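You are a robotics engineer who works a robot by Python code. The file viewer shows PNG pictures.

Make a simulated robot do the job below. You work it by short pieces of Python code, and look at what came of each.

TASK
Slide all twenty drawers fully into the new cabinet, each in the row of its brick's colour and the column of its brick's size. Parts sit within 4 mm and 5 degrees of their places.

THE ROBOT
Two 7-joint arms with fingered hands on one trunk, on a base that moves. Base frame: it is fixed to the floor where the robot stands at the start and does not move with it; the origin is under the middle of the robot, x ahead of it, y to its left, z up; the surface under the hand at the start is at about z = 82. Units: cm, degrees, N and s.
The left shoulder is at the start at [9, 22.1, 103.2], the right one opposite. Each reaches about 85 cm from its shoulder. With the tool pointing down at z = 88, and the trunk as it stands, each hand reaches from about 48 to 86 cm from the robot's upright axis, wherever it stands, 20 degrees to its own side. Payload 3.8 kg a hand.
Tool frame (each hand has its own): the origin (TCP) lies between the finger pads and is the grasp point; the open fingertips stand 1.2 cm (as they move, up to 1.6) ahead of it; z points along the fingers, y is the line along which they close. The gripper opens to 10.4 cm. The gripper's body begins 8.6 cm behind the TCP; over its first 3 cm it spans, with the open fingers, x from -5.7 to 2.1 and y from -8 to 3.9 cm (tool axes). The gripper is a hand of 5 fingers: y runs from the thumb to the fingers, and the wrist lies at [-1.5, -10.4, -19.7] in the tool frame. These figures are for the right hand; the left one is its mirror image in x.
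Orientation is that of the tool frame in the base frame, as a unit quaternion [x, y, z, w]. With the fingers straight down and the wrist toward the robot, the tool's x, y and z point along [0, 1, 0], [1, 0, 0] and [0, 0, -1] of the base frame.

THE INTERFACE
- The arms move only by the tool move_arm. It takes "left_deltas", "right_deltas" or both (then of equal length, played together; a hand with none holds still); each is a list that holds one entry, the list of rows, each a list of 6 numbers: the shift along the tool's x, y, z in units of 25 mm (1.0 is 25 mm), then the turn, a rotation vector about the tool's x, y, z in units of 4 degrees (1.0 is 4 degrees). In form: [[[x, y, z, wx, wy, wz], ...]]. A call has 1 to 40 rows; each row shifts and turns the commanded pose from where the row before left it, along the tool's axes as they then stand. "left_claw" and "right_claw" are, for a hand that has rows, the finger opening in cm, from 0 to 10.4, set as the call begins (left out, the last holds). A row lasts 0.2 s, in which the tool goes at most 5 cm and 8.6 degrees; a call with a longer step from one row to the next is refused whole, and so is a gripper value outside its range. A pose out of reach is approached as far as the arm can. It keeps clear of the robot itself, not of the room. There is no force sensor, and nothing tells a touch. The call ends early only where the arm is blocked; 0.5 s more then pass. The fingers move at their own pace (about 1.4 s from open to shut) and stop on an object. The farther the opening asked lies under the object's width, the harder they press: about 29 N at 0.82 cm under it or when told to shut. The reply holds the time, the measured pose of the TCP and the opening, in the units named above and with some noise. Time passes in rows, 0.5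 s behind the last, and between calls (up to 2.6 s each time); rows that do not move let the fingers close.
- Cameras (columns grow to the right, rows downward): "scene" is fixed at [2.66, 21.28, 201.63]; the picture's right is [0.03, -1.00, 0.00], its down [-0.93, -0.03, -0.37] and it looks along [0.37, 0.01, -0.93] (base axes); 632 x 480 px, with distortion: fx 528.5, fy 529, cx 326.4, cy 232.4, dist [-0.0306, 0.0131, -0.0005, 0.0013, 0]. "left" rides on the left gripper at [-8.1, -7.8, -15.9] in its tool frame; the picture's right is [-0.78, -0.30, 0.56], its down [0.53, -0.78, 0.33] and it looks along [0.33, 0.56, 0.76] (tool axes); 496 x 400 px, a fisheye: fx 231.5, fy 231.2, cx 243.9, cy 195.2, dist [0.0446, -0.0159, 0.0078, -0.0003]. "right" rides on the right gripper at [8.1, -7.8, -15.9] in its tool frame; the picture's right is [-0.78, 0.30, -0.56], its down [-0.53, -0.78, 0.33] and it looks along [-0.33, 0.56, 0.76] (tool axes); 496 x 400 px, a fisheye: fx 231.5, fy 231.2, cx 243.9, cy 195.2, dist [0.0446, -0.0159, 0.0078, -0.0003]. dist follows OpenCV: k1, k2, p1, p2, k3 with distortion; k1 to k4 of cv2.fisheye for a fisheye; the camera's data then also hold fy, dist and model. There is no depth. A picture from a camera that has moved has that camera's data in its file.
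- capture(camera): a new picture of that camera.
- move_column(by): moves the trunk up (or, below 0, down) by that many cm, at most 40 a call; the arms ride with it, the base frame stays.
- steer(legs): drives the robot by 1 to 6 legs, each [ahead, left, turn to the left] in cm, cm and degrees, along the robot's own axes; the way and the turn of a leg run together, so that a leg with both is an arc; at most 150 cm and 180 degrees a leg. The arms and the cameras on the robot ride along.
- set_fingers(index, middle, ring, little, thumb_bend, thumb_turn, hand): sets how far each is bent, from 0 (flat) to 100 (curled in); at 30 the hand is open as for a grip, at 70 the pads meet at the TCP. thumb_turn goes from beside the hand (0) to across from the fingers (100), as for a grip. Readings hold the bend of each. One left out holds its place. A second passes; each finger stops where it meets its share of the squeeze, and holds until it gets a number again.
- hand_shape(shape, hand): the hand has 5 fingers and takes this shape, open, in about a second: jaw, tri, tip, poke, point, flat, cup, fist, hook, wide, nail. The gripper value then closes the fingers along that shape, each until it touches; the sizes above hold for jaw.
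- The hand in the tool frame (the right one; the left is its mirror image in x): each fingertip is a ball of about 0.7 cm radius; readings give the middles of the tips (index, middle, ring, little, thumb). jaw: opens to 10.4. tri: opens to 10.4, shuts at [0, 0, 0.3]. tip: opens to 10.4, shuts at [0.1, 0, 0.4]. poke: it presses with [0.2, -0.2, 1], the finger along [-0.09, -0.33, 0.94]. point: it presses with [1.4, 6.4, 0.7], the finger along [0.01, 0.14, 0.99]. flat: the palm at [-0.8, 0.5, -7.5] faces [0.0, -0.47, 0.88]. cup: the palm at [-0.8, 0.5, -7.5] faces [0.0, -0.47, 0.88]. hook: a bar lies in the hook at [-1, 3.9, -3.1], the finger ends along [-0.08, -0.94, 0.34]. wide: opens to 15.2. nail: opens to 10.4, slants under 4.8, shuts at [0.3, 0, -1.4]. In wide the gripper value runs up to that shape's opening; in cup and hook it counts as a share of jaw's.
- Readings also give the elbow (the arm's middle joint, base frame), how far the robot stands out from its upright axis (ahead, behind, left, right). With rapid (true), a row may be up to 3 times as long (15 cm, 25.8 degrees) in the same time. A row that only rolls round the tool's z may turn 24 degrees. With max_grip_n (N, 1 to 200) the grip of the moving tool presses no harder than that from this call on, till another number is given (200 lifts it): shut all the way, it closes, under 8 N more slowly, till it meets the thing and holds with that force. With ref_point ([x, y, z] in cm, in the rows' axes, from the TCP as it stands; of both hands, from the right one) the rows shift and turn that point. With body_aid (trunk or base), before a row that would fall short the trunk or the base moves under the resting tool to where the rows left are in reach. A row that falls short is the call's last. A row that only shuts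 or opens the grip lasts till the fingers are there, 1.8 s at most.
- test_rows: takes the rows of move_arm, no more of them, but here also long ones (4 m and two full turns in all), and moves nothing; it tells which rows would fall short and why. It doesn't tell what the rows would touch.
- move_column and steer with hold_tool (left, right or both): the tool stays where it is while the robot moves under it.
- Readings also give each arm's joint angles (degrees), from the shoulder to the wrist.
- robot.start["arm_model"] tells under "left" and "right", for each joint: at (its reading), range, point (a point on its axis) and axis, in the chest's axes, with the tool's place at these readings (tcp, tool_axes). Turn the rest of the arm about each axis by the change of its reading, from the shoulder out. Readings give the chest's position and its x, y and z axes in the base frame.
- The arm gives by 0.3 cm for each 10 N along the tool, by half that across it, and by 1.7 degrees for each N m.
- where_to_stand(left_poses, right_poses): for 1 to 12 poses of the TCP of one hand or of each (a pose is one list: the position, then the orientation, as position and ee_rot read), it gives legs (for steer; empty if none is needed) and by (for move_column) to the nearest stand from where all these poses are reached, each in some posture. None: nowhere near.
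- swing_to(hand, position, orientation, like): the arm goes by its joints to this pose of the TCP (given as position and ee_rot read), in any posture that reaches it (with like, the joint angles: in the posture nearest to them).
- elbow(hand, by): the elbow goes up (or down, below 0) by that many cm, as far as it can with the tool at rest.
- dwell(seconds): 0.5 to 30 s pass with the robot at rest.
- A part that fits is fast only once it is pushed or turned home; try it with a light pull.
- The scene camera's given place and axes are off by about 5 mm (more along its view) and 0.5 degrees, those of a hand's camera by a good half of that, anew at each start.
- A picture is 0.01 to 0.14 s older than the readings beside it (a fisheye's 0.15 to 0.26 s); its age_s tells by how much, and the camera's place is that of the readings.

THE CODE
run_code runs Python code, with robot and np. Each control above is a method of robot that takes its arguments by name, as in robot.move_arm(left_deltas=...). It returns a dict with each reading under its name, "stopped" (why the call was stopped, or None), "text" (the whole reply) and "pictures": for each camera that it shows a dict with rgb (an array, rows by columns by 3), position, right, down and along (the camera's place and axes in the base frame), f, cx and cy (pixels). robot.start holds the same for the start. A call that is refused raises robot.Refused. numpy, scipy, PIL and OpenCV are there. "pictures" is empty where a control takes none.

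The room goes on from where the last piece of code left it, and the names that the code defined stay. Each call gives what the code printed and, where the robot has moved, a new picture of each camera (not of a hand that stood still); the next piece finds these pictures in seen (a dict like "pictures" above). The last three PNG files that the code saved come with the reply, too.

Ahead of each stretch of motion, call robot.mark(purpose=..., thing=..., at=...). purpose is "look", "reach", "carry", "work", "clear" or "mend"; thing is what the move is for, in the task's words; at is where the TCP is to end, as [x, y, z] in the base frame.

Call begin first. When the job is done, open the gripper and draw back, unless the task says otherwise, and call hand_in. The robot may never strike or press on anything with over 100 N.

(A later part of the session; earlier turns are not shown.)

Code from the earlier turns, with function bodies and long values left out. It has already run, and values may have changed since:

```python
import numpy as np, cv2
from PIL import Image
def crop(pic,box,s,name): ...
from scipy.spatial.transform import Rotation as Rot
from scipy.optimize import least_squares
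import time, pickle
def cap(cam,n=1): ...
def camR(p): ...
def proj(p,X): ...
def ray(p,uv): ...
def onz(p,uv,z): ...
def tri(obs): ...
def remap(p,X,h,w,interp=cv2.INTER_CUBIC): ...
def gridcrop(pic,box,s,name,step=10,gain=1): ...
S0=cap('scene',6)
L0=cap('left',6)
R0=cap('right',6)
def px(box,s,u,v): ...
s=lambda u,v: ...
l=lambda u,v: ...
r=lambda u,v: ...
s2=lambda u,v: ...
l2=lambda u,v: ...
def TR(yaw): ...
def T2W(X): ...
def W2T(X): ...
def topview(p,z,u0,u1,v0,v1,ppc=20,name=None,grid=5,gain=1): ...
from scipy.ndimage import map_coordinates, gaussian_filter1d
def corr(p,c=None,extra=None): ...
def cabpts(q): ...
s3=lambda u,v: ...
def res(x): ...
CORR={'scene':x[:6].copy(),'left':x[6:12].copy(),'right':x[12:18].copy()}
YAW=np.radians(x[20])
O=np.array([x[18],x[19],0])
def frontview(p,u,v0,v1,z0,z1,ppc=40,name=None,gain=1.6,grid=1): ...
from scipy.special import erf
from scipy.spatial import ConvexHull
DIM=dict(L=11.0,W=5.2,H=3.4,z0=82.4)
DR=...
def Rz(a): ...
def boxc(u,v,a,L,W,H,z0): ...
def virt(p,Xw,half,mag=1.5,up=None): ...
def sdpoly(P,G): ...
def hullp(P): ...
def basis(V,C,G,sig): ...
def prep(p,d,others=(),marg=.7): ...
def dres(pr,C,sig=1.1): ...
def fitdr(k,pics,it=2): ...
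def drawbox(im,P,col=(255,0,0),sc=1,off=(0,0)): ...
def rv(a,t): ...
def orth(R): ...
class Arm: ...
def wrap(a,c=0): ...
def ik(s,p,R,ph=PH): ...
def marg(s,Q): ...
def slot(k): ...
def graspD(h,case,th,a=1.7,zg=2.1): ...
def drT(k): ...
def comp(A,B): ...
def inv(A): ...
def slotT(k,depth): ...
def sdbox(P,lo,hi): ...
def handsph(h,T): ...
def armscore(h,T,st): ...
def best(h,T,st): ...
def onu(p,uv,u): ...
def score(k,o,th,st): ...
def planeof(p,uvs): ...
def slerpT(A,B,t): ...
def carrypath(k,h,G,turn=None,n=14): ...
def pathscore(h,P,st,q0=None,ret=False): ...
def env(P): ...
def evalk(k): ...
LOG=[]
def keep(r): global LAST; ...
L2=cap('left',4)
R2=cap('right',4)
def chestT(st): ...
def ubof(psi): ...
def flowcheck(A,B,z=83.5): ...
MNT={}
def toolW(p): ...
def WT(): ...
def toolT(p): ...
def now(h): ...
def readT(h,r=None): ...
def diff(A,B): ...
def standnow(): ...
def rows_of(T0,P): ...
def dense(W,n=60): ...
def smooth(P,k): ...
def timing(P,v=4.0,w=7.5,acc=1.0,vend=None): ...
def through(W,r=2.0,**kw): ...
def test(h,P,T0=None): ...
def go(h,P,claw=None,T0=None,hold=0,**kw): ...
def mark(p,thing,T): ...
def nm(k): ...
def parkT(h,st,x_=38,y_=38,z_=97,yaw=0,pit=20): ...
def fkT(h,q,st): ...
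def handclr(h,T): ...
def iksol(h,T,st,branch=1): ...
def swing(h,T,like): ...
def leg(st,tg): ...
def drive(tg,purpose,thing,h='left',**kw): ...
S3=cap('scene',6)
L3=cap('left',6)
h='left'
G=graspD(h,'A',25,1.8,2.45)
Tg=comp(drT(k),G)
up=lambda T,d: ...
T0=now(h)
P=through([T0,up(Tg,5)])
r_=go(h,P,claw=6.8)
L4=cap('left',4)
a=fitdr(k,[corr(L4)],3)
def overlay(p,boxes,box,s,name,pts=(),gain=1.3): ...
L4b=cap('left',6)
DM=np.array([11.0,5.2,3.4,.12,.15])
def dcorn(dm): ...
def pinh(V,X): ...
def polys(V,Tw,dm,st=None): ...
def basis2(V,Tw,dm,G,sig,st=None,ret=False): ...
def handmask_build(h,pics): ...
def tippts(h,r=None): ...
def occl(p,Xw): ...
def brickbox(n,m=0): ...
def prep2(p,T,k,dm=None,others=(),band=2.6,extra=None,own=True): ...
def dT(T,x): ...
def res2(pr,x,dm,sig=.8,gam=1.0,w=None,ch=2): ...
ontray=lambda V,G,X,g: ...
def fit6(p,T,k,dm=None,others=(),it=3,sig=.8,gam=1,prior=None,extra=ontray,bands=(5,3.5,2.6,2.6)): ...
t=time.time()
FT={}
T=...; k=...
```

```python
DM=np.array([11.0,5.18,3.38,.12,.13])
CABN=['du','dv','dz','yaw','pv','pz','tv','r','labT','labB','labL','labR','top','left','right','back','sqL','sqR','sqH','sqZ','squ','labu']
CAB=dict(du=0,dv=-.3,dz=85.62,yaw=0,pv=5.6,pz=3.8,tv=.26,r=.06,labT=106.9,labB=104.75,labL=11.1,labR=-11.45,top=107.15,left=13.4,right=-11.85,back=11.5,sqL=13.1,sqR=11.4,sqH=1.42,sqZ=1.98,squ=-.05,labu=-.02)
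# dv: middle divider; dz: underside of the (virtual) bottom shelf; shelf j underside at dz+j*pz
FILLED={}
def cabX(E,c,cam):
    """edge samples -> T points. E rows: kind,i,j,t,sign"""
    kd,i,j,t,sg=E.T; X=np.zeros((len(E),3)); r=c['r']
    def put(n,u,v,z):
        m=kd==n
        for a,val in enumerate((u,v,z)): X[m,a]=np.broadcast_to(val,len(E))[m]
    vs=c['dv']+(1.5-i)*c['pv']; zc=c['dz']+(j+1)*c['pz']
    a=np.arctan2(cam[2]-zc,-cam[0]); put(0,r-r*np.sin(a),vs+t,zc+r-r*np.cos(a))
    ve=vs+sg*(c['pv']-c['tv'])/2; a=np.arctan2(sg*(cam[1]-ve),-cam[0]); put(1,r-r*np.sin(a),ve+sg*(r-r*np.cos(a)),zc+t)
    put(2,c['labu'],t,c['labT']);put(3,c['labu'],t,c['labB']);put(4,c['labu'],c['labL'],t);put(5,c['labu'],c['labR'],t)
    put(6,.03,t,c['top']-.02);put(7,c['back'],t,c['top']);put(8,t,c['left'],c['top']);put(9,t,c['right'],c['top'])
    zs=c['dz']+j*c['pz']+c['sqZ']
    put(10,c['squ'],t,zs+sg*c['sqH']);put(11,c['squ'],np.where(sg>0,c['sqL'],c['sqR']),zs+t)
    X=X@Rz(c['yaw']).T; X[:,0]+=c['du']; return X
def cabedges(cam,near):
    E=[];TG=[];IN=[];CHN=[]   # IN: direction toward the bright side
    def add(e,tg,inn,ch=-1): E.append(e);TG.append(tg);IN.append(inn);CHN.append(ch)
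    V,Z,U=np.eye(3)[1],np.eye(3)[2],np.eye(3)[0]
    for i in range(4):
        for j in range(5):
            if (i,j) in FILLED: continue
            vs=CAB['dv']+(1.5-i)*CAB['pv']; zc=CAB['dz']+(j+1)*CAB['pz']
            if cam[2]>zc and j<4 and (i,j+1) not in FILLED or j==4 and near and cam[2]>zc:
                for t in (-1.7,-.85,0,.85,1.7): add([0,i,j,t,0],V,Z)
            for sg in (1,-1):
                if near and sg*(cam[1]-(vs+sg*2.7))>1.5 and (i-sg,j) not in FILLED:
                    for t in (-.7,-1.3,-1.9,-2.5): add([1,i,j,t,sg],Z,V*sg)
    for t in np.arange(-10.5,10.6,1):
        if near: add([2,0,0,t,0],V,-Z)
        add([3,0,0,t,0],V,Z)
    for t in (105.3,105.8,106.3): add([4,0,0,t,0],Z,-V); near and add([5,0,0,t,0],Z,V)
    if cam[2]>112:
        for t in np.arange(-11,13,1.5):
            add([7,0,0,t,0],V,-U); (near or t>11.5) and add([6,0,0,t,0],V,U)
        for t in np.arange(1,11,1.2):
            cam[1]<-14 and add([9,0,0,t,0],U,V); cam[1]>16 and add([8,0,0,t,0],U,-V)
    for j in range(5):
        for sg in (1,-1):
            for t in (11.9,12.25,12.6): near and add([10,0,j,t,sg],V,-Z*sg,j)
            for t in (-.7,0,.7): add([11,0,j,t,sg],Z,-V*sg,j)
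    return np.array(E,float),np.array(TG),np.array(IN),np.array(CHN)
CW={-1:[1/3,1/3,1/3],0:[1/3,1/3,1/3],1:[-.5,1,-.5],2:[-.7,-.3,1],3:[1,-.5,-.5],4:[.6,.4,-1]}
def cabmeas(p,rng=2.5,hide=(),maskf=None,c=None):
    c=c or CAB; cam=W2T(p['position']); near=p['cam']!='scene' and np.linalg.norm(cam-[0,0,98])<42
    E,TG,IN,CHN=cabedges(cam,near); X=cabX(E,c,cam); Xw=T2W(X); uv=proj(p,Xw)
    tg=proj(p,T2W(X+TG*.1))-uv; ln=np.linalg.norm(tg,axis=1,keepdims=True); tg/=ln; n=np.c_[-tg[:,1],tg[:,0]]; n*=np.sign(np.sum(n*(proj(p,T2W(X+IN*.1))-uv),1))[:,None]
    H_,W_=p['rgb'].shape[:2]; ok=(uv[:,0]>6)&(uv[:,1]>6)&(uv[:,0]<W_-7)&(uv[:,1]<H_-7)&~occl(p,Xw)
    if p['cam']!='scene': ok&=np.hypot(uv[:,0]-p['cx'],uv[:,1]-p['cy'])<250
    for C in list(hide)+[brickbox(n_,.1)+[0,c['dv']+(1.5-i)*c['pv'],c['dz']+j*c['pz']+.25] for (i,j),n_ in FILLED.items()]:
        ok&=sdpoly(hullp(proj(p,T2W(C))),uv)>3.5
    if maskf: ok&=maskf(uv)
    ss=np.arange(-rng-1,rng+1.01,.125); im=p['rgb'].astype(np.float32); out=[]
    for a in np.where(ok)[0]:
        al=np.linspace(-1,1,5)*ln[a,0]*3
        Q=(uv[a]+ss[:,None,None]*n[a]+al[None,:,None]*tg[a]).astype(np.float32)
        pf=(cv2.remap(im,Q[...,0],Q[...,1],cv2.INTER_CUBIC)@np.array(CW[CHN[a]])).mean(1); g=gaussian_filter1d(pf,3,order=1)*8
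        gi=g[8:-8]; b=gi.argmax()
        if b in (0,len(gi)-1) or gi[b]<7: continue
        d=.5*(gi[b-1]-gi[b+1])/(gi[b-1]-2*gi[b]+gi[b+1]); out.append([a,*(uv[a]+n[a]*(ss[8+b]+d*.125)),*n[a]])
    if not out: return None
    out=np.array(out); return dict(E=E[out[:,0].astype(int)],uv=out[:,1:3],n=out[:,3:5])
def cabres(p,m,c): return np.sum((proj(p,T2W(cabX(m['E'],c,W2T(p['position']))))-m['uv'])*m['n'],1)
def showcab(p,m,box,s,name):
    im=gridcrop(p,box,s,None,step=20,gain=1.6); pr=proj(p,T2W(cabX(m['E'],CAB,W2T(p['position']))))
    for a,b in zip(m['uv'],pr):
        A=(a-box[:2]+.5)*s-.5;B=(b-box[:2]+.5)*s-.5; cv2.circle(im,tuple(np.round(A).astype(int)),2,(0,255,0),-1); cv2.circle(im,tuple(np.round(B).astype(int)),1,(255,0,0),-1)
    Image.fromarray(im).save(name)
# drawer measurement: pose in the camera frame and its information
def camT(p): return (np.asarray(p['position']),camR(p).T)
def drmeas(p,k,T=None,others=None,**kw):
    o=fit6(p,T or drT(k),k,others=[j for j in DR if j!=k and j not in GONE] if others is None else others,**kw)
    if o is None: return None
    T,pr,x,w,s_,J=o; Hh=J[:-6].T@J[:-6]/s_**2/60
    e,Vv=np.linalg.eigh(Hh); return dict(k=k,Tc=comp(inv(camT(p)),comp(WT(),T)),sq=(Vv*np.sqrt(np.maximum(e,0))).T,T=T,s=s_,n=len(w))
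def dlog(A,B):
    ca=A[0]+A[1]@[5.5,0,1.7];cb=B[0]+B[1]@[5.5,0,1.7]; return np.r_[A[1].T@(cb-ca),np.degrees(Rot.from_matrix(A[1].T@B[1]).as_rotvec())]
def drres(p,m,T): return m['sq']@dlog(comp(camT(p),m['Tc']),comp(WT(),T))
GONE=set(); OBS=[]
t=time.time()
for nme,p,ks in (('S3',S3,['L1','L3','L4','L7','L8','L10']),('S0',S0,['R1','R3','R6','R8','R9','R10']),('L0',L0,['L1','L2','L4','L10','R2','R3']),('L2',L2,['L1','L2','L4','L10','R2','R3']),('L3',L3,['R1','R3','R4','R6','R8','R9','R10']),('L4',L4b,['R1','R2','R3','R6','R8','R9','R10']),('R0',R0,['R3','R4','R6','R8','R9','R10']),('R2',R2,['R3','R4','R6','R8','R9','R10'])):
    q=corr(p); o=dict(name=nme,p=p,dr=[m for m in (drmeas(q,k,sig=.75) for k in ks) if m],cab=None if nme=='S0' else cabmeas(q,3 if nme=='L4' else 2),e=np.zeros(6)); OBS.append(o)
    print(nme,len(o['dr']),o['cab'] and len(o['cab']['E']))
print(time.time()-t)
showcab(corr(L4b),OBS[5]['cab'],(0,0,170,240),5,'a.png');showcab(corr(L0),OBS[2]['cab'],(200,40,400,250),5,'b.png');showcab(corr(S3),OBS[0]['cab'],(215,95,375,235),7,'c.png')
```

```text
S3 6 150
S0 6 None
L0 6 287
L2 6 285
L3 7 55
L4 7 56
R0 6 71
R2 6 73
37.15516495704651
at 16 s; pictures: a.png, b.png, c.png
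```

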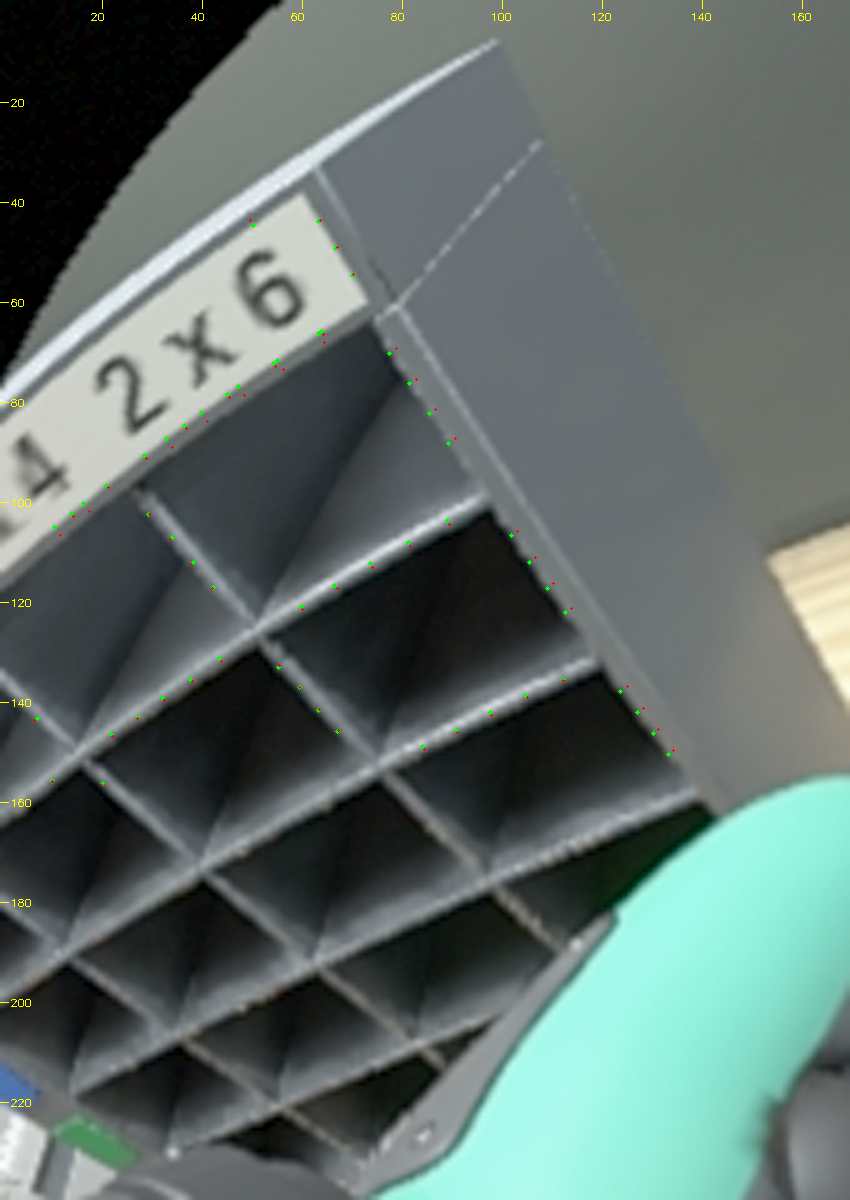

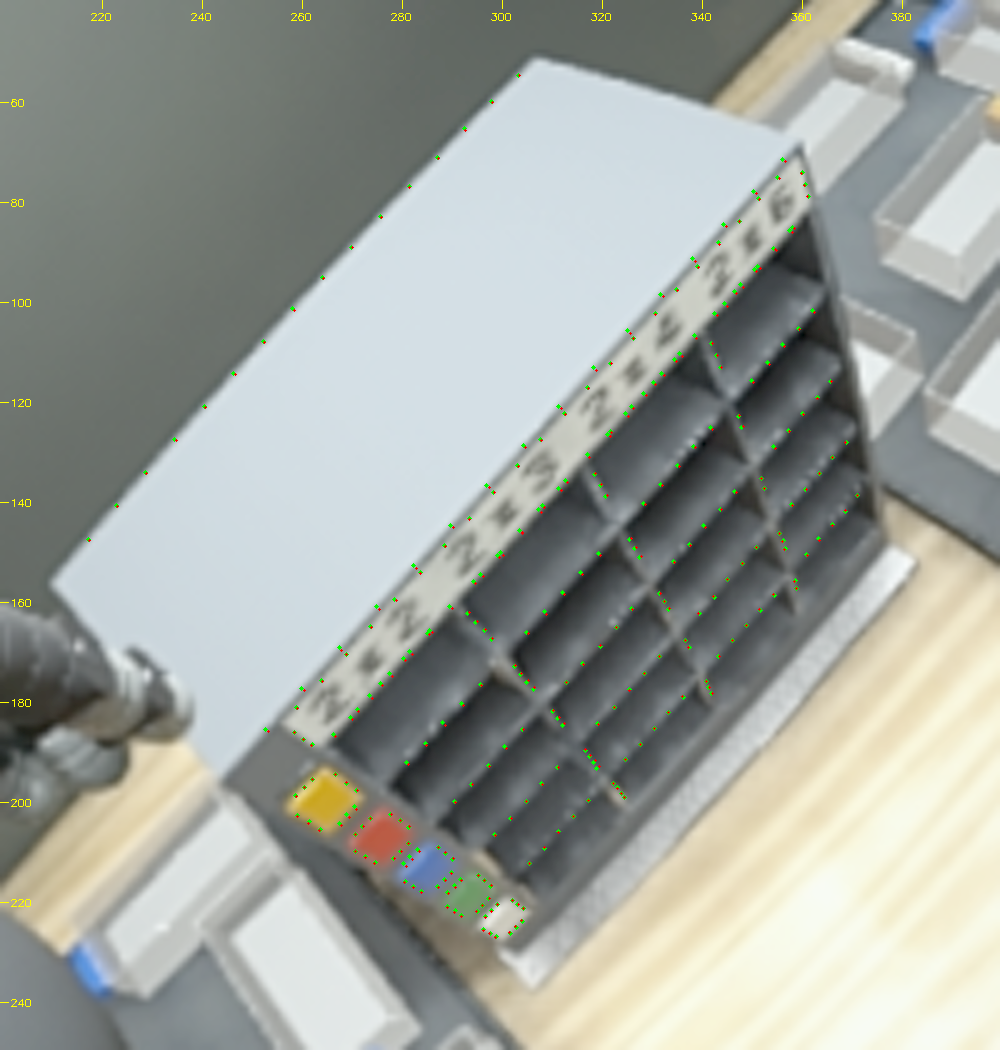

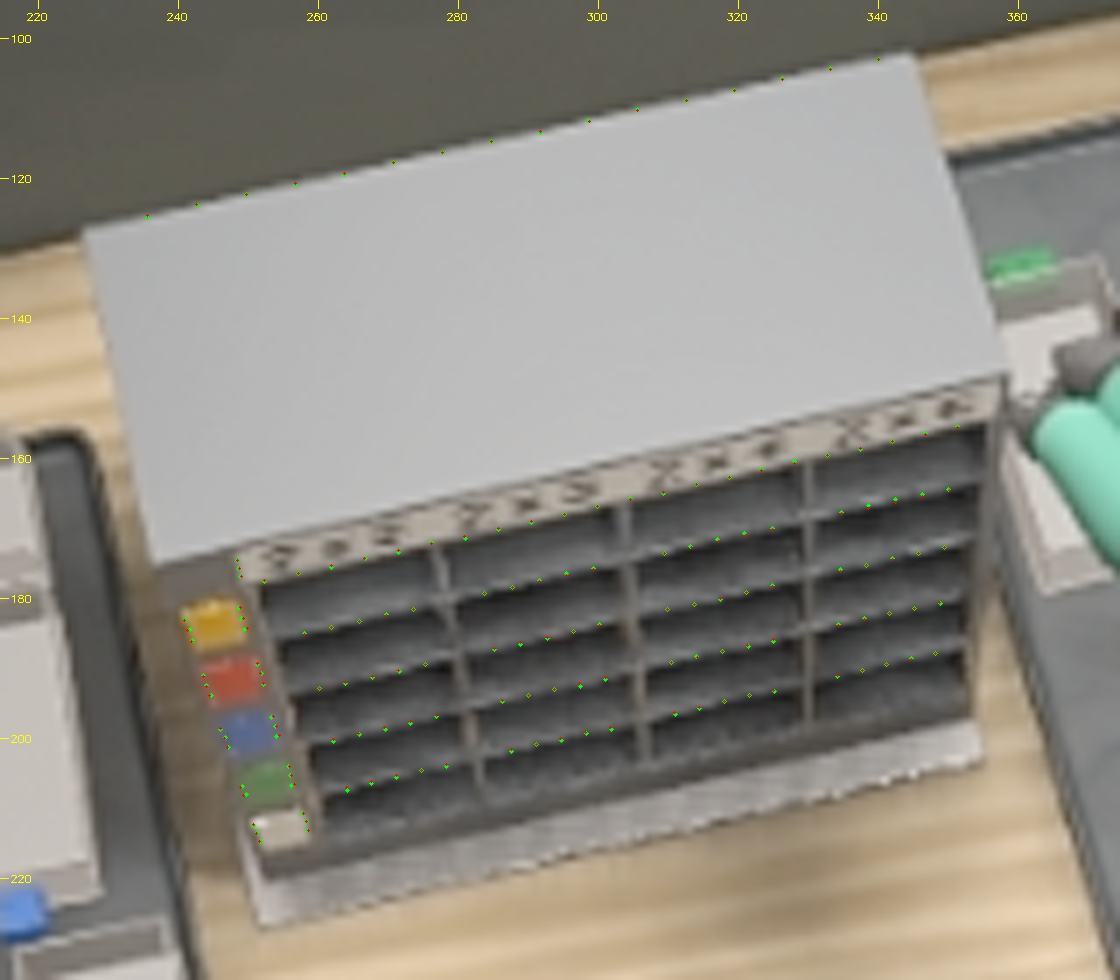

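```python
from scipy.optimize import least_squares
from scipy.sparse import lil_matrix
CAB0=dict(CAB); CSIG=dict(du=1,dv=1,dz=1,yaw=1,pv=.1,pz=.1,tv=.06,r=.01,labT=.5,labB=.5,labL=.5,labR=.5,top=.5,left=.5,right=.5,back=.5,sqL=.5,sqR=.5,sqH=.2,sqZ=.2,squ=.05,labu=.02)
PN=np.array([.05,.05,.05,.05,.05,.05])
def rob(r,c=1.5): return np.sign(r)*np.sqrt(2*c*c*np.log1p(.5*(r/c)**2))
def ba(OBS,it=6,verbose=True,fixcab=()):
    global CORR
    ks=sorted({m['k'] for o in OBS for m in o['dr']}); cams=['scene','left','right']
    x=np.r_[np.concatenate([CORR[c] for c in cams]),[CAB[n] for n in CABN],DIM['z0'],np.concatenate([DR0.get(k,DR[k])[:3] for k in ks]),np.concatenate([o['e'] for o in OBS])]
    iC=18;iZ=iC+len(CABN);iD=iZ+1;iE=iD+3*len(ks)
    def blk(x,n):
        o=OBS[n];p=o['p'];ci=cams.index(p['cam']);q=corr(p,x[6*ci:6*ci+6],x[iE+6*n:iE+6*n+6]); r=[]
        if o['cab'] is not None:
            m=o['cab']; w=np.where((m['E'][:,0]==0)&(m['E'][:,2]==4),0,1)*(.5 if o['name'] in('R0','R2') else 1)
            r.append(rob(cabres(q,m,dict(zip(CABN,x[iC:iZ])))/.25)*.5*w)
        for m in o['dr']:
            j=iD+3*ks.index(m['k']); R=Rz(x[j+2]); r.append(rob(drres(q,m,(np.array([x[j],x[j+1],x[iZ]])-R[:,0]*5.5,R)),2.5))
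        return np.concatenate(r)
    mu=np.r_[np.zeros(18),[CAB0[n] for n in CABN],82.4,x[iD:iE],np.zeros(6*len(OBS))]
    sg=np.r_[[.5,.5,.5,.5,.5,1],[.3]*12,[CSIG[n] for n in CABN],.5,np.full(iE-iD,5.),np.concatenate([PN*(.01 if o['p']['cam']=='scene' else o.get('ns',1)) for o in OBS])]
    for i in range(it):
        A=np.diag(1/sg**2);b=-(x-mu)/sg**2;rs=[]
        for n,o in enumerate(OBS):
            ci=cams.index(o['p']['cam']); idx=list(range(6*ci,6*ci+6))+(list(range(iC,iZ)) if o['cab'] is not None else [])+[iZ]+[iD+3*ks.index(m['k'])+a for m in o['dr'] for a in range(3)]
            r=blk(x,n);J=[]
            for a in idx: y=x.copy();y[a]+=1e-4;J.append((blk(y,n)-r)/1e-4)
            J=np.array(J+J[:6]).T; idx=idx+list(range(iE+6*n,iE+6*n+6)); A[np.ix_(idx,idx)]+=J.T@J; b[idx]-=J.T@r; rs.append(r)
        x=x+np.linalg.solve(A,b)*(.6 if i<it-1 else .5)
    sd=np.sqrt(np.diag(np.linalg.inv(A)))
    CORR={c:x[6*i:6*i+6].copy() for i,c in enumerate(cams)}; CAB.update(dict(zip(CABN,map(float,x[iC:iZ])))); DIM['z0']=float(x[iZ])
    for i,k in enumerate(ks):
        DR0[k]=list(x[iD+3*i:iD+3*i+3])
        if k not in MOVED: DR[k][:3]=DR0[k]
    for n,o in enumerate(OBS): o['e']=x[iE+6*n:iE+6*n+6].copy()
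    if verbose:
        for i,c in enumerate(cams): print(c,CORR[c],sd[6*i:6*i+6])
        print({n:(round(CAB[n],3),round(float(s_),2)) for n,s_ in zip(CABN,sd[iC:iZ])},'z0',round(x[iZ],3),sd[iZ].round(2))
        for o,r in zip(OBS,rs): print(o['name'],o['e'],'rms',np.sqrt(np.mean(r**2)).round(2),'dr',np.sqrt(np.mean(r[-6*len(o['dr']):]**2)).round(2) if o['dr'] else '')
DR0={};MOVED=set()
t=time.time(); ba(OBS,it=14); print(time.time()-t); print({k:np.round(v[:3],2).tolist() for k,v in DR.items()})
T=toolT(L4b); print(proj(corr(L4b),T2W(L4b['tips'][:2]@T[1].T+T[0])))
```

```text
scene [ 0.55  0.25  0.15  0.13  0.49 -0.29] [0.09 0.09 0.09 0.22 0.21 0.18]
left [-0.07 -0.29 -0.06  0.26  0.51  0.02] [0.07 0.06 0.08 0.11 0.14 0.16]
right [-0.02  0.11  0.25 -0.2   0.11  0.3 ] [0.11 0.12 0.12 0.15 0.16 0.15]
{'du': (-0.15, 0.16), 'dv': (-0.099, 0.11), 'dz': (84.639, 0.15), 'yaw': (0.156, 0.11), 'pv': (5.658, 0.01), 'pz': (3.893, 0.01), 'tv': (0.217, 0.04), 'r': (0.06, 0.01), 'labT': (106.283, 0.13), 'labB': (104.205, 0.13), 'labL': (11.375, 0.11), 'labR': (-11.469, 0.11), 'top': (106.624, 0.13), 'left': (13.4, 0.5), 'right': (-11.961, 0.11), 'back': (11.494, 0.03), 'sqL': (13.375, 0.11), 'sqR': (11.724, 0.11), 'sqH': (1.43, 0.03), 'sqZ': (1.959, 0.08), 'squ': (-0.018, 0.04), 'labu': (-0.033, 0.01)} z0 81.873 0.13
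S3 [-0. -0. -0.  0. -0. -0.] rms 0.56 dr 1.17
S0 [ 0.  0.  0. -0.  0.  0.] rms 1.12 dr 1.12
L0 [ 0.    0.03 -0.04 -0.04 -0.01 -0.01] rms 0.54 dr 1.37
L2 [ 0.02  0.01 -0.02 -0.    0.03  0.01] rms 0.54 dr 1.34
L3 [-0.    0.05 -0.02 -0.06 -0.    0.02] rms 0.77 dr 1.11
L4 [-0.03 -0.09  0.08  0.11 -0.01 -0.02] rms 0.98 dr 1.34
R0 [ 0.    0.01 -0.   -0.   -0.01 -0.02] rms 0.6 dr 0.99
R2 [-0.   -0.    0.01 -0.01  0.01  0.03] rms 0.89 dr 1.5
4.271679639816284
{'R1': [-18.64, -24.65, -82.91], 'R2': [-10.19, -22.61, -87.49], 'R3': [-0.23, -23.75, 91.44], 'R4': [9.73, -18.13, 180.51], 'R5': [19.31, -32.52, 88.57], 'R6': [7.93, -31.61, 89.75], 'R7': [10.68, -43.88, 179.88], 'R8': [0.59, -41.24, -90.58], 'R9': [-13.19, -35.35, 181.81], 'R10': [-12.85, -43.17, 180.68], 'L1': [-20.62, 24.96, 88.79], 'L2': [-7.29, 19.7, -1.08], 'L3': [-9.17, 31.5, 3.88], 'L4': [-14.09, 39.3, 179.87], 'L5': [-17.59, 45.55, 180.28], 'L6': [-3.93, 45.78, 179.53], 'L7': [2.66, 35.34, -87.56], 'L8': [10.23, 40.88, 80.96], 'L9': [16.3, 24.12, -91.17], 'L10': [6.6, 21.71, -2.57]}
[[238.83 190.01]
 [224.53 200.26]]
at 16 s; pictures: none, as the robot has not moved
```

```python
keep(robot.dwell(seconds=0.5)); L5=cap('left',6); L5['tips']=tippts('left')
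print(diff(toolT(L4b),toolT(L5)),diff(toolT(L5),readT('left')),LAST['left_joint angles'],LOG[-2]['left_joint angles'])
def shift(A,B,box):
    x0,y0,x1,y1=box; a=A['rgb'][y0:y1,x0:x1].mean(2).astype(np.float32);b=B['rgb'][y0:y1,x0:x1].mean(2).astype(np.float32)
    return cv2.findTransformECC(a,b,np.eye(2,3,dtype=np.float32),cv2.MOTION_TRANSLATION)[1][:,2]
for box in [(280,190,400,370),(20,60,130,170),(300,70,420,170)]: print(shift(L4b,L5,box))
X=T2W([[-12,-25,83],[0,-8,100],[10,-38,83]]); print(proj(L5,X)-proj(L4b,X))
gridcrop(L5,(200,160,290,310),7,'a.png',gain=1.5);
```

```text
[-0.    0.03  0.02  0.08 -0.02  0.03] [ 0.04 -0.19  0.03 -0.02  0.12 -0.1 ] [-7.8, 29.9, 14.9, 102.4, 56.4, -62.8, 0.7] [-7.8, 29.9, 14.9, 102.4, 56.5, -62.8, 0.6]
[ 0.52 -0.03]
[0.97 0.42]
[0.55 0.09]
[[ 0.33 -0.09]
 [ 0.49  0.14]
 [ 0.28 -0.02]]
at 17 s; pictures: scene, a.png
```

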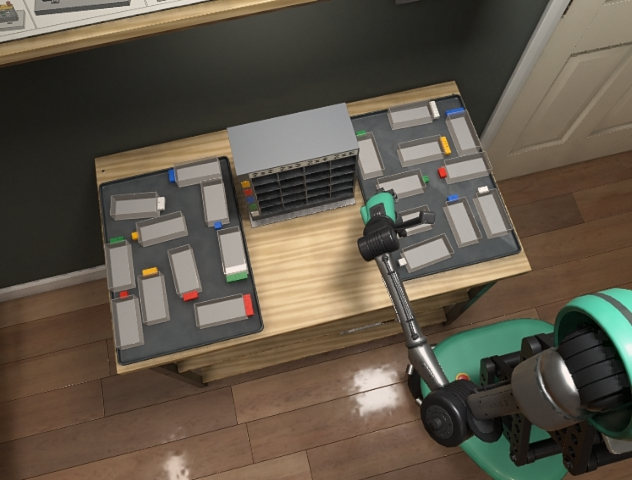

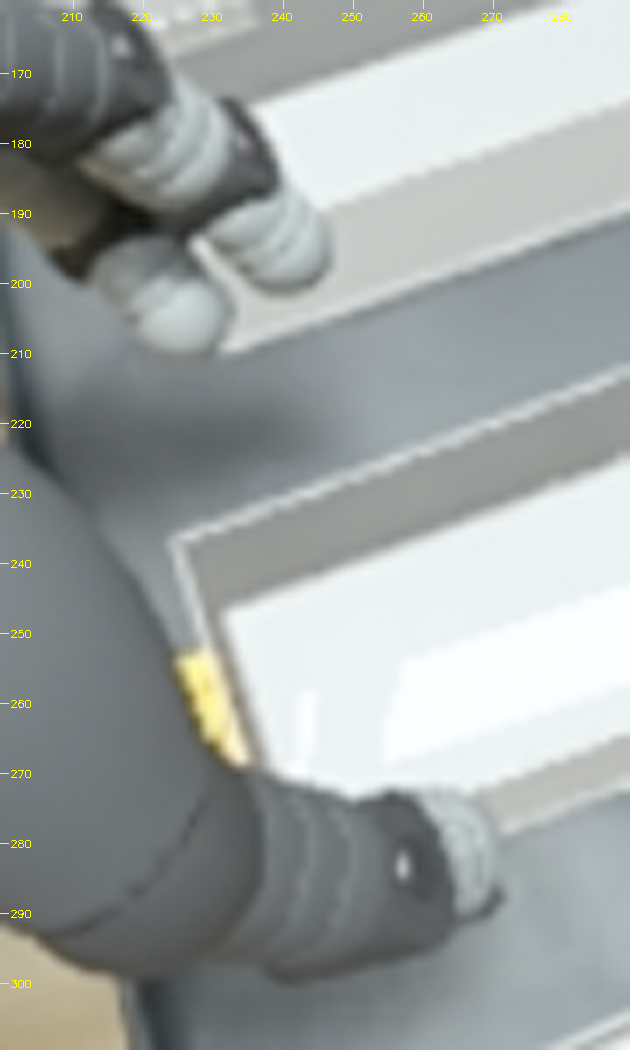

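```python
INTR={c:np.zeros(3) for c in CORR}; BASE={0:np.zeros(4)}; SCALE=[0.]; STAND=1
def corr(p,c=None,extra=None,intr=None,base=None):
    c=CORR[p['cam']] if c is None else c; intr=INTR[p['cam']] if intr is None else intr
    if extra is not None: c=c+extra
    R=orth(camR(p)); pos=np.asarray(p['position'],float)
    if p['cam']!='scene':
        b=BASE.get(p.get('stand',0),np.zeros(4)) if base is None else base
        Rb=Rz(b[3]); pos=O+Rb@(pos-O)+TR(YAW)@b[:3]; R=R@Rb.T
    q=dict(p); q['right'],q['down'],q['along']=Rot.from_rotvec(np.radians(c[:3])).as_matrix()@R; q['position']=pos+c[3:]@R
    q['f']=p['f']*(1+intr[0]/100);q['fy']=p['fy']*(1+intr[0]/100);q['cx']=p['cx']+intr[1];q['cy']=p['cy']+intr[2]
    q['toolW']=comp((pos,R.T),inv(MNT[p['cam']])) if p['cam']!='scene' else None
    return q
def toolW(p): return p['toolW'] if p.get('toolW') is not None else comp((np.asarray(p['position']),orth(camR(p).T)),inv(MNT[p['cam']]))
def drres(p,m,T,sc=0,df=0):
    c=m['Tc'][0]+m['Tc'][1]@[5.5,0,1.7]; Tc=(c*(1+sc/100)-m['Tc'][1]@[5.5,0,1.7],m['Tc'][1]); A=comp(camT(p),Tc)
    return m['sq']@dlog(A,comp(WT(),T))
def ba(OBS,it=8,verbose=True,sbase=(.15,.15,.03,.1),sscale=1.,stip=1.):
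    global CORR
    ks=sorted({m['k'] for o in OBS for m in o['dr']}); cams=['scene','left','right']; ss=sorted({o['p'].get('stand',0) for o in OBS})
    x=np.r_[np.concatenate([CORR[c] for c in cams]),[CAB[n] for n in CABN],DIM['z0'],SCALE[0],np.concatenate([DR0.get(k,DR[k])[:3] for k in ks]),np.concatenate([BASE.get(s_,np.zeros(4)) for s_ in ss]),np.concatenate([o['e'] for o in OBS])]
    iC=18;iZ=iC+len(CABN);iD=iZ+2;iB=iD+3*len(ks);iE=iB+4*len(ss)
    def blk(x,n):
        o=OBS[n];p=o['p'];ci=cams.index(p['cam']);jb=iB+4*ss.index(p.get('stand',0));q=corr(p,x[6*ci:6*ci+6],x[iE+6*n:iE+6*n+6],base=x[jb:jb+4]); r=[]
        if o.get('tip') is not None:
            q2=corr(p,x[6*ci:6*ci+6],base=x[jb:jb+4]); T=q2['toolW']; r.append((proj(q2,p['tips'][[0,1,4]]@T[1].T+T[0])-o['tip']).ravel()/stip)
        if o['cab'] is not None:
            m=o['cab']; w=np.where((m['E'][:,0]==0)&(m['E'][:,2]==4),0,1)*o.get('w',1)
            r.append(rob(cabres(q,m,dict(zip(CABN,x[iC:iZ])))/.25)*.5*w)
        for m in o['dr']:
            j=iD+3*ks.index(m['k']); R=Rz(x[j+2]); r.append(rob(drres(q,m,(np.array([x[j],x[j+1],x[iZ]])-R[:,0]*5.5,R),x[iZ+1]),2.5))
        return np.concatenate(r)
    mu=np.r_[np.zeros(18),[CAB0[n] for n in CABN],82.4,0,x[iD:iB],np.zeros(4*len(ss)+6*len(OBS))]
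    sg=np.r_[[.5,.5,.5,.5,.5,1],[.3]*12,[CSIG[n] for n in CABN],.5,sscale,np.full(iB-iD,5.),np.concatenate([np.array(sbase)*(.01 if s_==0 else 1) for s_ in ss]),np.concatenate([PN*(.01 if o['p']['cam']=='scene' else o.get('ns',1)) for o in OBS])]
    for i in range(it):
        A=np.diag(1/sg**2);b=-(x-mu)/sg**2;rs=[]
        for n,o in enumerate(OBS):
            ci=cams.index(o['p']['cam']); jb=iB+4*ss.index(o['p'].get('stand',0))
            idx=list(range(6*ci,6*ci+6))+(list(range(iC,iZ)) if o['cab'] is not None else [])+[iZ,iZ+1]+[iD+3*ks.index(m['k'])+a for m in o['dr'] for a in range(3)]+list(range(jb,jb+4))+list(range(iE+6*n,iE+6*n+6))
            r=blk(x,n);J=[]
            for a in idx: y=x.copy();y[a]+=1e-4;J.append((blk(y,n)-r)/1e-4)
            J=np.array(J).T; A[np.ix_(idx,idx)]+=J.T@J; b[idx]-=J.T@r; rs.append(r)
        x=x+np.linalg.solve(A,b)*.6
    sd=np.sqrt(np.diag(np.linalg.inv(A)))
    CORR={c:x[6*i:6*i+6].copy() for i,c in enumerate(cams)}; CAB.update(dict(zip(CABN,map(float,x[iC:iZ])))); DIM['z0']=float(x[iZ]); SCALE[0]=x[iZ+1]
    for i,s_ in enumerate(ss): BASE[s_]=x[iB+4*i:iB+4*i+4].copy()
    for i,k in enumerate(ks):
        DR0[k]=list(x[iD+3*i:iD+3*i+3])
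        if k not in MOVED: DR[k][:3]=DR0[k]
    for n,o in enumerate(OBS): o['e']=x[iE+6*n:iE+6*n+6].copy()
    print('cost',round(sum((r**2).sum() for r in rs)+(((x-mu)/sg)**2).sum(),1),'scale',round(SCALE[0],2),'z0',round(x[iZ],3),'base',{s_:BASE[s_] for s_ in ss if s_})
    if verbose:
        for i,c in enumerate(cams): print(c,CORR[c],sd[6*i:6*i+6])
        print(' '.join('%s=%.3f(%.2f)'%(n,CAB[n],s_) for n,s_ in zip(CABN,sd[iC:iZ])))
        for o,r in list(zip(OBS,rs))[-10:]: print(o['name'],o['e'],'rms',np.sqrt(np.mean(r**2)).round(2),'dr',np.sqrt(np.mean(r[-6*len(o['dr']):]**2)).round(2) if o['dr'] else '',r[:6] if o.get('tip') is not None else '')
for p in (L3,L4b,L5): p['stand']=1
OBS[6]['w']=OBS[7]['w']=.5
q=corr(L5); OBS[5]=dict(name='L5',p=L5,dr=[m for m in (drmeas(q,k,sig=.75) for k in ['R1','R2','R3','R6','R8','R9','R10']) if m],cab=cabmeas(q,2.5),e=np.zeros(6),tip=np.array([[240,194.8],[225.8,203.6],[262,282]]))
ba(OBS,it=12,stip=100)
ba(OBS,it=12,stip=1)
```

```text
cost 576.6 scale -0.53 z0 82.116 base {1: array([-0.05, -0.03,  0.01,  0.04])}
scene [0.5  0.19 0.1  0.12 0.35 0.17] [0.09 0.1  0.12 0.23 0.23 0.29]
left [-0.18 -0.27 -0.09  0.28  0.32  0.09] [0.08 0.07 0.11 0.14 0.16 0.16]
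right [-0.01  0.09  0.18 -0.13  0.04  0.43] [0.13 0.13 0.14 0.16 0.18 0.16]
du=-0.025(0.19) dv=-0.272(0.13) dz=84.835(0.17) yaw=0.099(0.14) pv=5.641(0.02) pz=3.871(0.02) tv=0.235(0.04) r=0.060(0.01) labT=106.364(0.13) labB=104.298(0.13) labL=11.166(0.15) labR=-11.598(0.12) top=106.712(0.13) left=13.400(0.50) right=-12.086(0.13) back=11.465(0.04) sqL=13.149(0.15) sqR=11.505(0.15) sqH=1.423(0.03) sqZ=1.952(0.08) squ=-0.020(0.04) labu=-0.032(0.01)
S3 [-0. -0.  0.  0. -0. -0.] rms 0.55 dr 1.16 
S0 [ 0.  0.  0. -0.  0.  0.] rms 1.1 dr 1.1 
L0 [-0.    0.01 -0.02 -0.03 -0.02 -0.01] rms 0.53 dr 1.38 
L2 [ 0.02 -0.01 -0.01  0.02  0.02  0.01] rms 0.54 dr 1.34 
L3 [ 0.02  0.06 -0.04 -0.07  0.03  0.05] rms 0.77 dr 1.11 
L5 [-0.04 -0.07  0.07  0.09 -0.03 -0.05] rms 0.87 dr 1.21 [-0.01 -0.02 -0.01 -0.01 -0.01 -0.  ]
R0 [ 0.    0.01 -0.01  0.   -0.01 -0.02] rms 0.6 dr 1.0 
R2 [-0.   -0.    0.01 -0.    0.01  0.03] rms 0.89 dr 1.51 
cost 579.7 scale -0.5 z0 82.2 base {1: array([-0.06, -0.08,  0.01,  0.04])}
scene [0.49 0.2  0.09 0.12 0.25 0.08] [0.09 0.1  0.12 0.21 0.19 0.22]
left [-0.18 -0.26 -0.11  0.18  0.23  0.07] [0.07 0.07 0.1  0.05 0.06 0.12]
right [-0.01  0.09  0.16 -0.06 -0.05  0.4 ] [0.13 0.13 0.13 0.15 0.13 0.13]
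du=0.069(0.10) dv=-0.273(0.07) dz=84.925(0.15) yaw=0.082(0.14) pv=5.643(0.02) pz=3.872(0.02) tv=0.237(0.04) r=0.060(0.01) labT=106.458(0.12) labB=104.392(0.12) labL=11.165(0.07) labR=-11.603(0.08) top=106.806(0.12) left=13.400(0.50) right=-12.094(0.09) back=11.469(0.04) sqL=13.150(0.07) sqR=11.506(0.07) sqH=1.423(0.03) sqZ=1.952(0.08) squ=-0.020(0.04) labu=-0.033(0.01)
S3 [-0. -0.  0.  0. -0. -0.] rms 0.55 dr 1.16 
S0 [ 0.  0.  0. -0.  0.  0.] rms 1.1 dr 1.1 
L0 [ 0.    0.01 -0.02 -0.03 -0.01 -0.01] rms 0.53 dr 1.38 
L2 [ 0.02 -0.01 -0.01  0.02  0.02  0.01] rms 0.54 dr 1.34 
L3 [ 0.02  0.07 -0.04 -0.07  0.04  0.06] rms 0.77 dr 1.11 
L5 [-0.04 -0.07  0.07  0.1  -0.04 -0.05] rms 0.88 dr 1.21 [-0.16 -1.26 -0.3   0.12 -0.03  0.66]
R0 [ 0.    0.01 -0.01  0.   -0.01 -0.02] rms 0.61 dr 1.0 
R2 [-0.   -0.    0.01 -0.    0.01  0.03] rms 0.89 dr 1.51
at 17 s; pictures: none, as the robot has not moved
```

```python
DM=DM*np.array([.995,.995,.995,1,1]); 
for o in OBS:
    for m in o['dr']:
        c=m['Tc'][0]+m['Tc'][1]@[5.5,0,1.7]; m['Tc']=(c*.995-m['Tc'][1]@[5.5*.995,0,1.7*.995],m['Tc'][1])
SCALE[0]=0; DIM['L']=DM[0]; DIM['H']=3.5
ba(OBS,it=6,verbose=False)
for k,p in (('R5',S0),('R7',S0),('L5',S3),('L6',S3),('L9',S3)):
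    a=fitdr(k,[corr(p)],3); print(k,np.array(a[0][:3])-DR[k][:3]); DR[k]=a[0]
def cap(cam,n=1):
    ims=[]
    for i in range(n):
        p=robot.capture(camera=cam)['pictures'][cam]; ims.append(p['rgb'].astype(np.float32))
    p=dict(p); p['rgb']=np.clip(np.mean(ims,0)+.5,0,255).astype(np.uint8); p['cam']=cam
    if cam!='scene': p['stand']=STAND; p['tips']=tippts(cam)
    return p
def trueT(p,e=None):
    q0=corr(p); T=q0['toolW']
    if e is not None: T=comp(comp(camT(corr(p,extra=e)),inv(camT(q0))),T)
    return comp(inv(WT()),T)
def now(h): return trueT(cap(h))
k='R2';h='left'; Tg=comp(drT(k),G); T0=trueT(L5,OBS[5]['e']); print(diff(T0,Tg),diff(T0,now(h)))
P=through([T0,Tg],v=2.5); print(test(h,P,T0))
mark('reach',nm(k),Tg)
r_=go(h,P,T0=T0,hold=1)
L6=cap('left',4)
m=drmeas(corr(L6),k); print('drawer in tool, vs plan',diff(inv(G),comp(inv(trueT(L6)),m['T'])),'moved',dlog(drT(k),m['T']))
def dbox(T): return dcorn(DM)[[0,1,2,3,8,9,10,11]]@T[1].T+T[0]
T=trueT(L6); overlay(L6,[dbox(m['T'])],(170,130,420,340),4.5,'a.png',pts=L6['tips'][[0,1,4]]@T[1].T+T[0])
print('tips in drawer frame',(L6['tips'][[0,1,4]]@T[1].T+T[0]-m['T'][0])@m['T'][1])
```

```text
cost 579.3 scale -0.04 z0 82.219 base {1: array([-0.06, -0.07,  0.01,  0.04])}
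R5 [-0.2  0.1 -0.1]
R7 [-0.19  0.12 -0.01]
L5 [-0.05  0.13 -0.1 ]
L6 [-0.05  0.11 -0.1 ]
L9 [-0.09  0.06  0.02]
[ 0.    0.29 -5.06 -0.01  0.03  0.1 ] [ 0.02  0.14 -0.05  0.11  0.02 -0.01]
every row is in reach
left t=18.0 rows=6 err [-0.11 -0.06 -0.06  0.09 -0.03  0.  ] w 6.87 q [ -8  28  13  95  57 -57  -6]
drawer in tool, vs plan [ 0.29  0.1   0.17 -0.93  0.35 -0.17] moved [-0.13  0.02 -0.37  0.8   0.44  0.55]
tips in drawer frame [[ 2.97  4.    2.77]
 [ 1.37  4.03  1.95]
 [ 2.06 -4.25  2.54]]
at 18 s; pictures: scene, left, a.png
```

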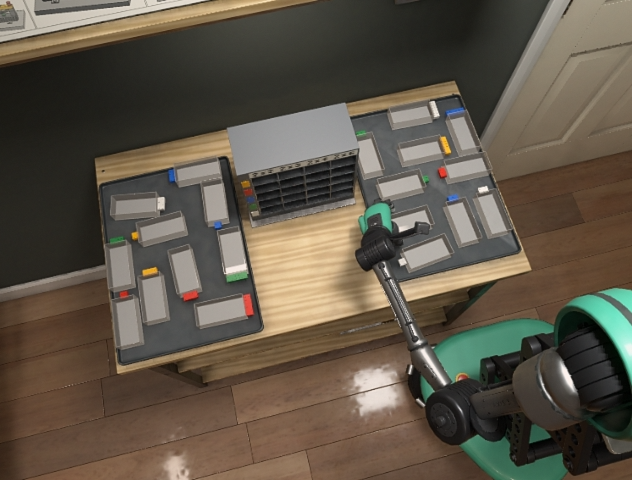

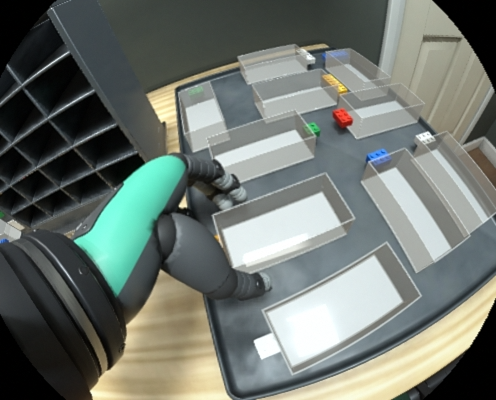

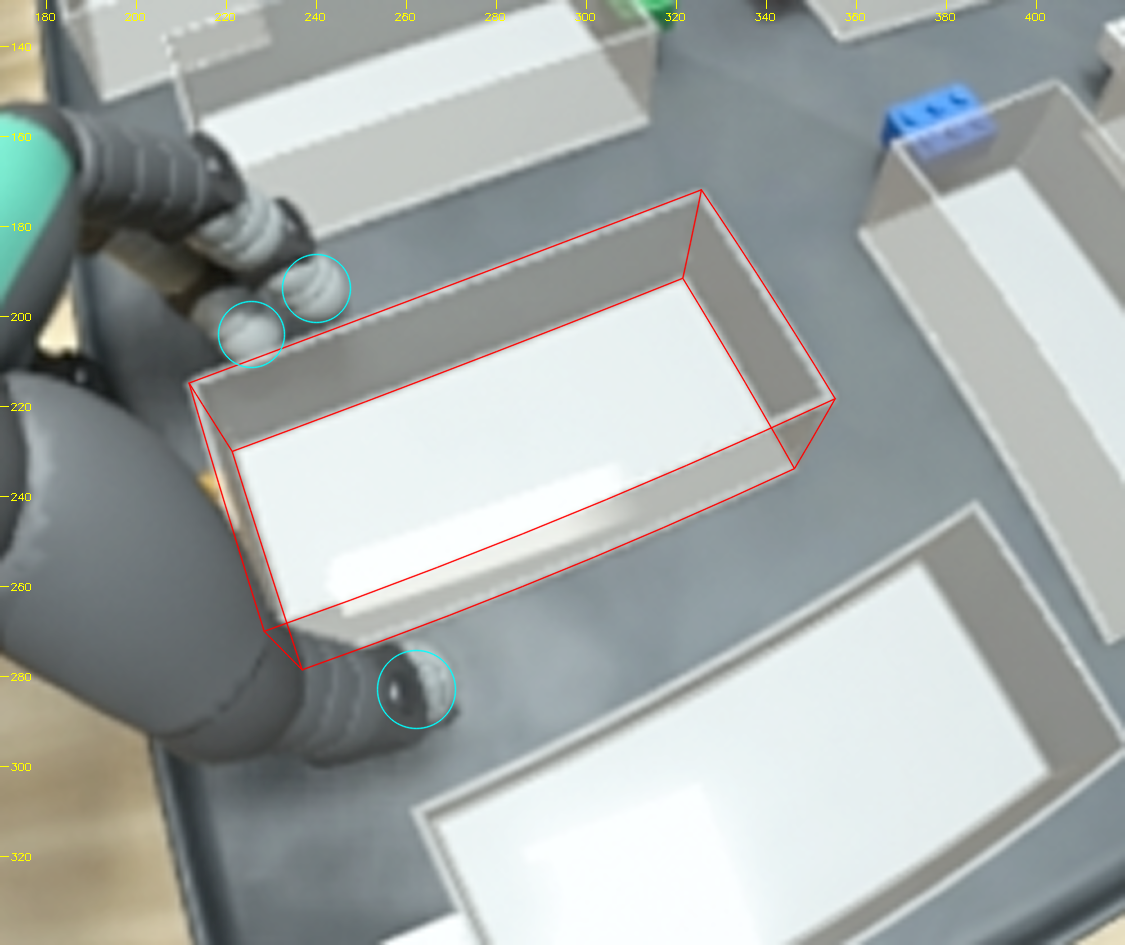

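```python
r_=keep(robot.move_arm(left_deltas=[[[0]*6]],left_claw=0,max_grip_n=10)); print(r_['time_s'],r_['left_width'],r_['left_bend'],r_['left_fingertips'],r_['stopped'])
L7=cap('left',6)
m7=drmeas(corr(L7),k); print('moved',dlog(m['T'],m7['T']),diff(trueT(L6),trueT(L7)))
T=trueT(L7); overlay(L7,[dbox(m7['T'])],(170,130,420,340),4.5,'a.png',pts=L7['tips'][[0,1,4]]@T[1].T+T[0])
print('tips in drawer frame',(L7['tips'][[0,1,4]]@T[1].T+T[0]-m7['T'][0])@m7['T'][1])
gridcrop(L7,(200,155,370,295),7,'b.png',gain=1);
```

```text
19.4 4.72 [53.0, 53.0, 97.0, 98.0, 52.0, 100.0] [[-0.79, 2.98, 0.34], [0.93, 2.99, 0.35], [2.52, -0.61, -5.81], [3.6, -0.7, -6.42], [-0.01, -3.3, 0.25]] None
moved [ 0.08 -0.24  0.29 -0.05 -0.06  0.54] [-0.   -0.01  0.03  0.03  0.02  0.03]
tips in drawer frame [[ 2.83  3.14  2.47]
 [ 1.28  3.17  1.72]
 [ 1.97 -3.12  2.3 ]]
at 19 s; pictures: scene, left, a.png, b.png
```

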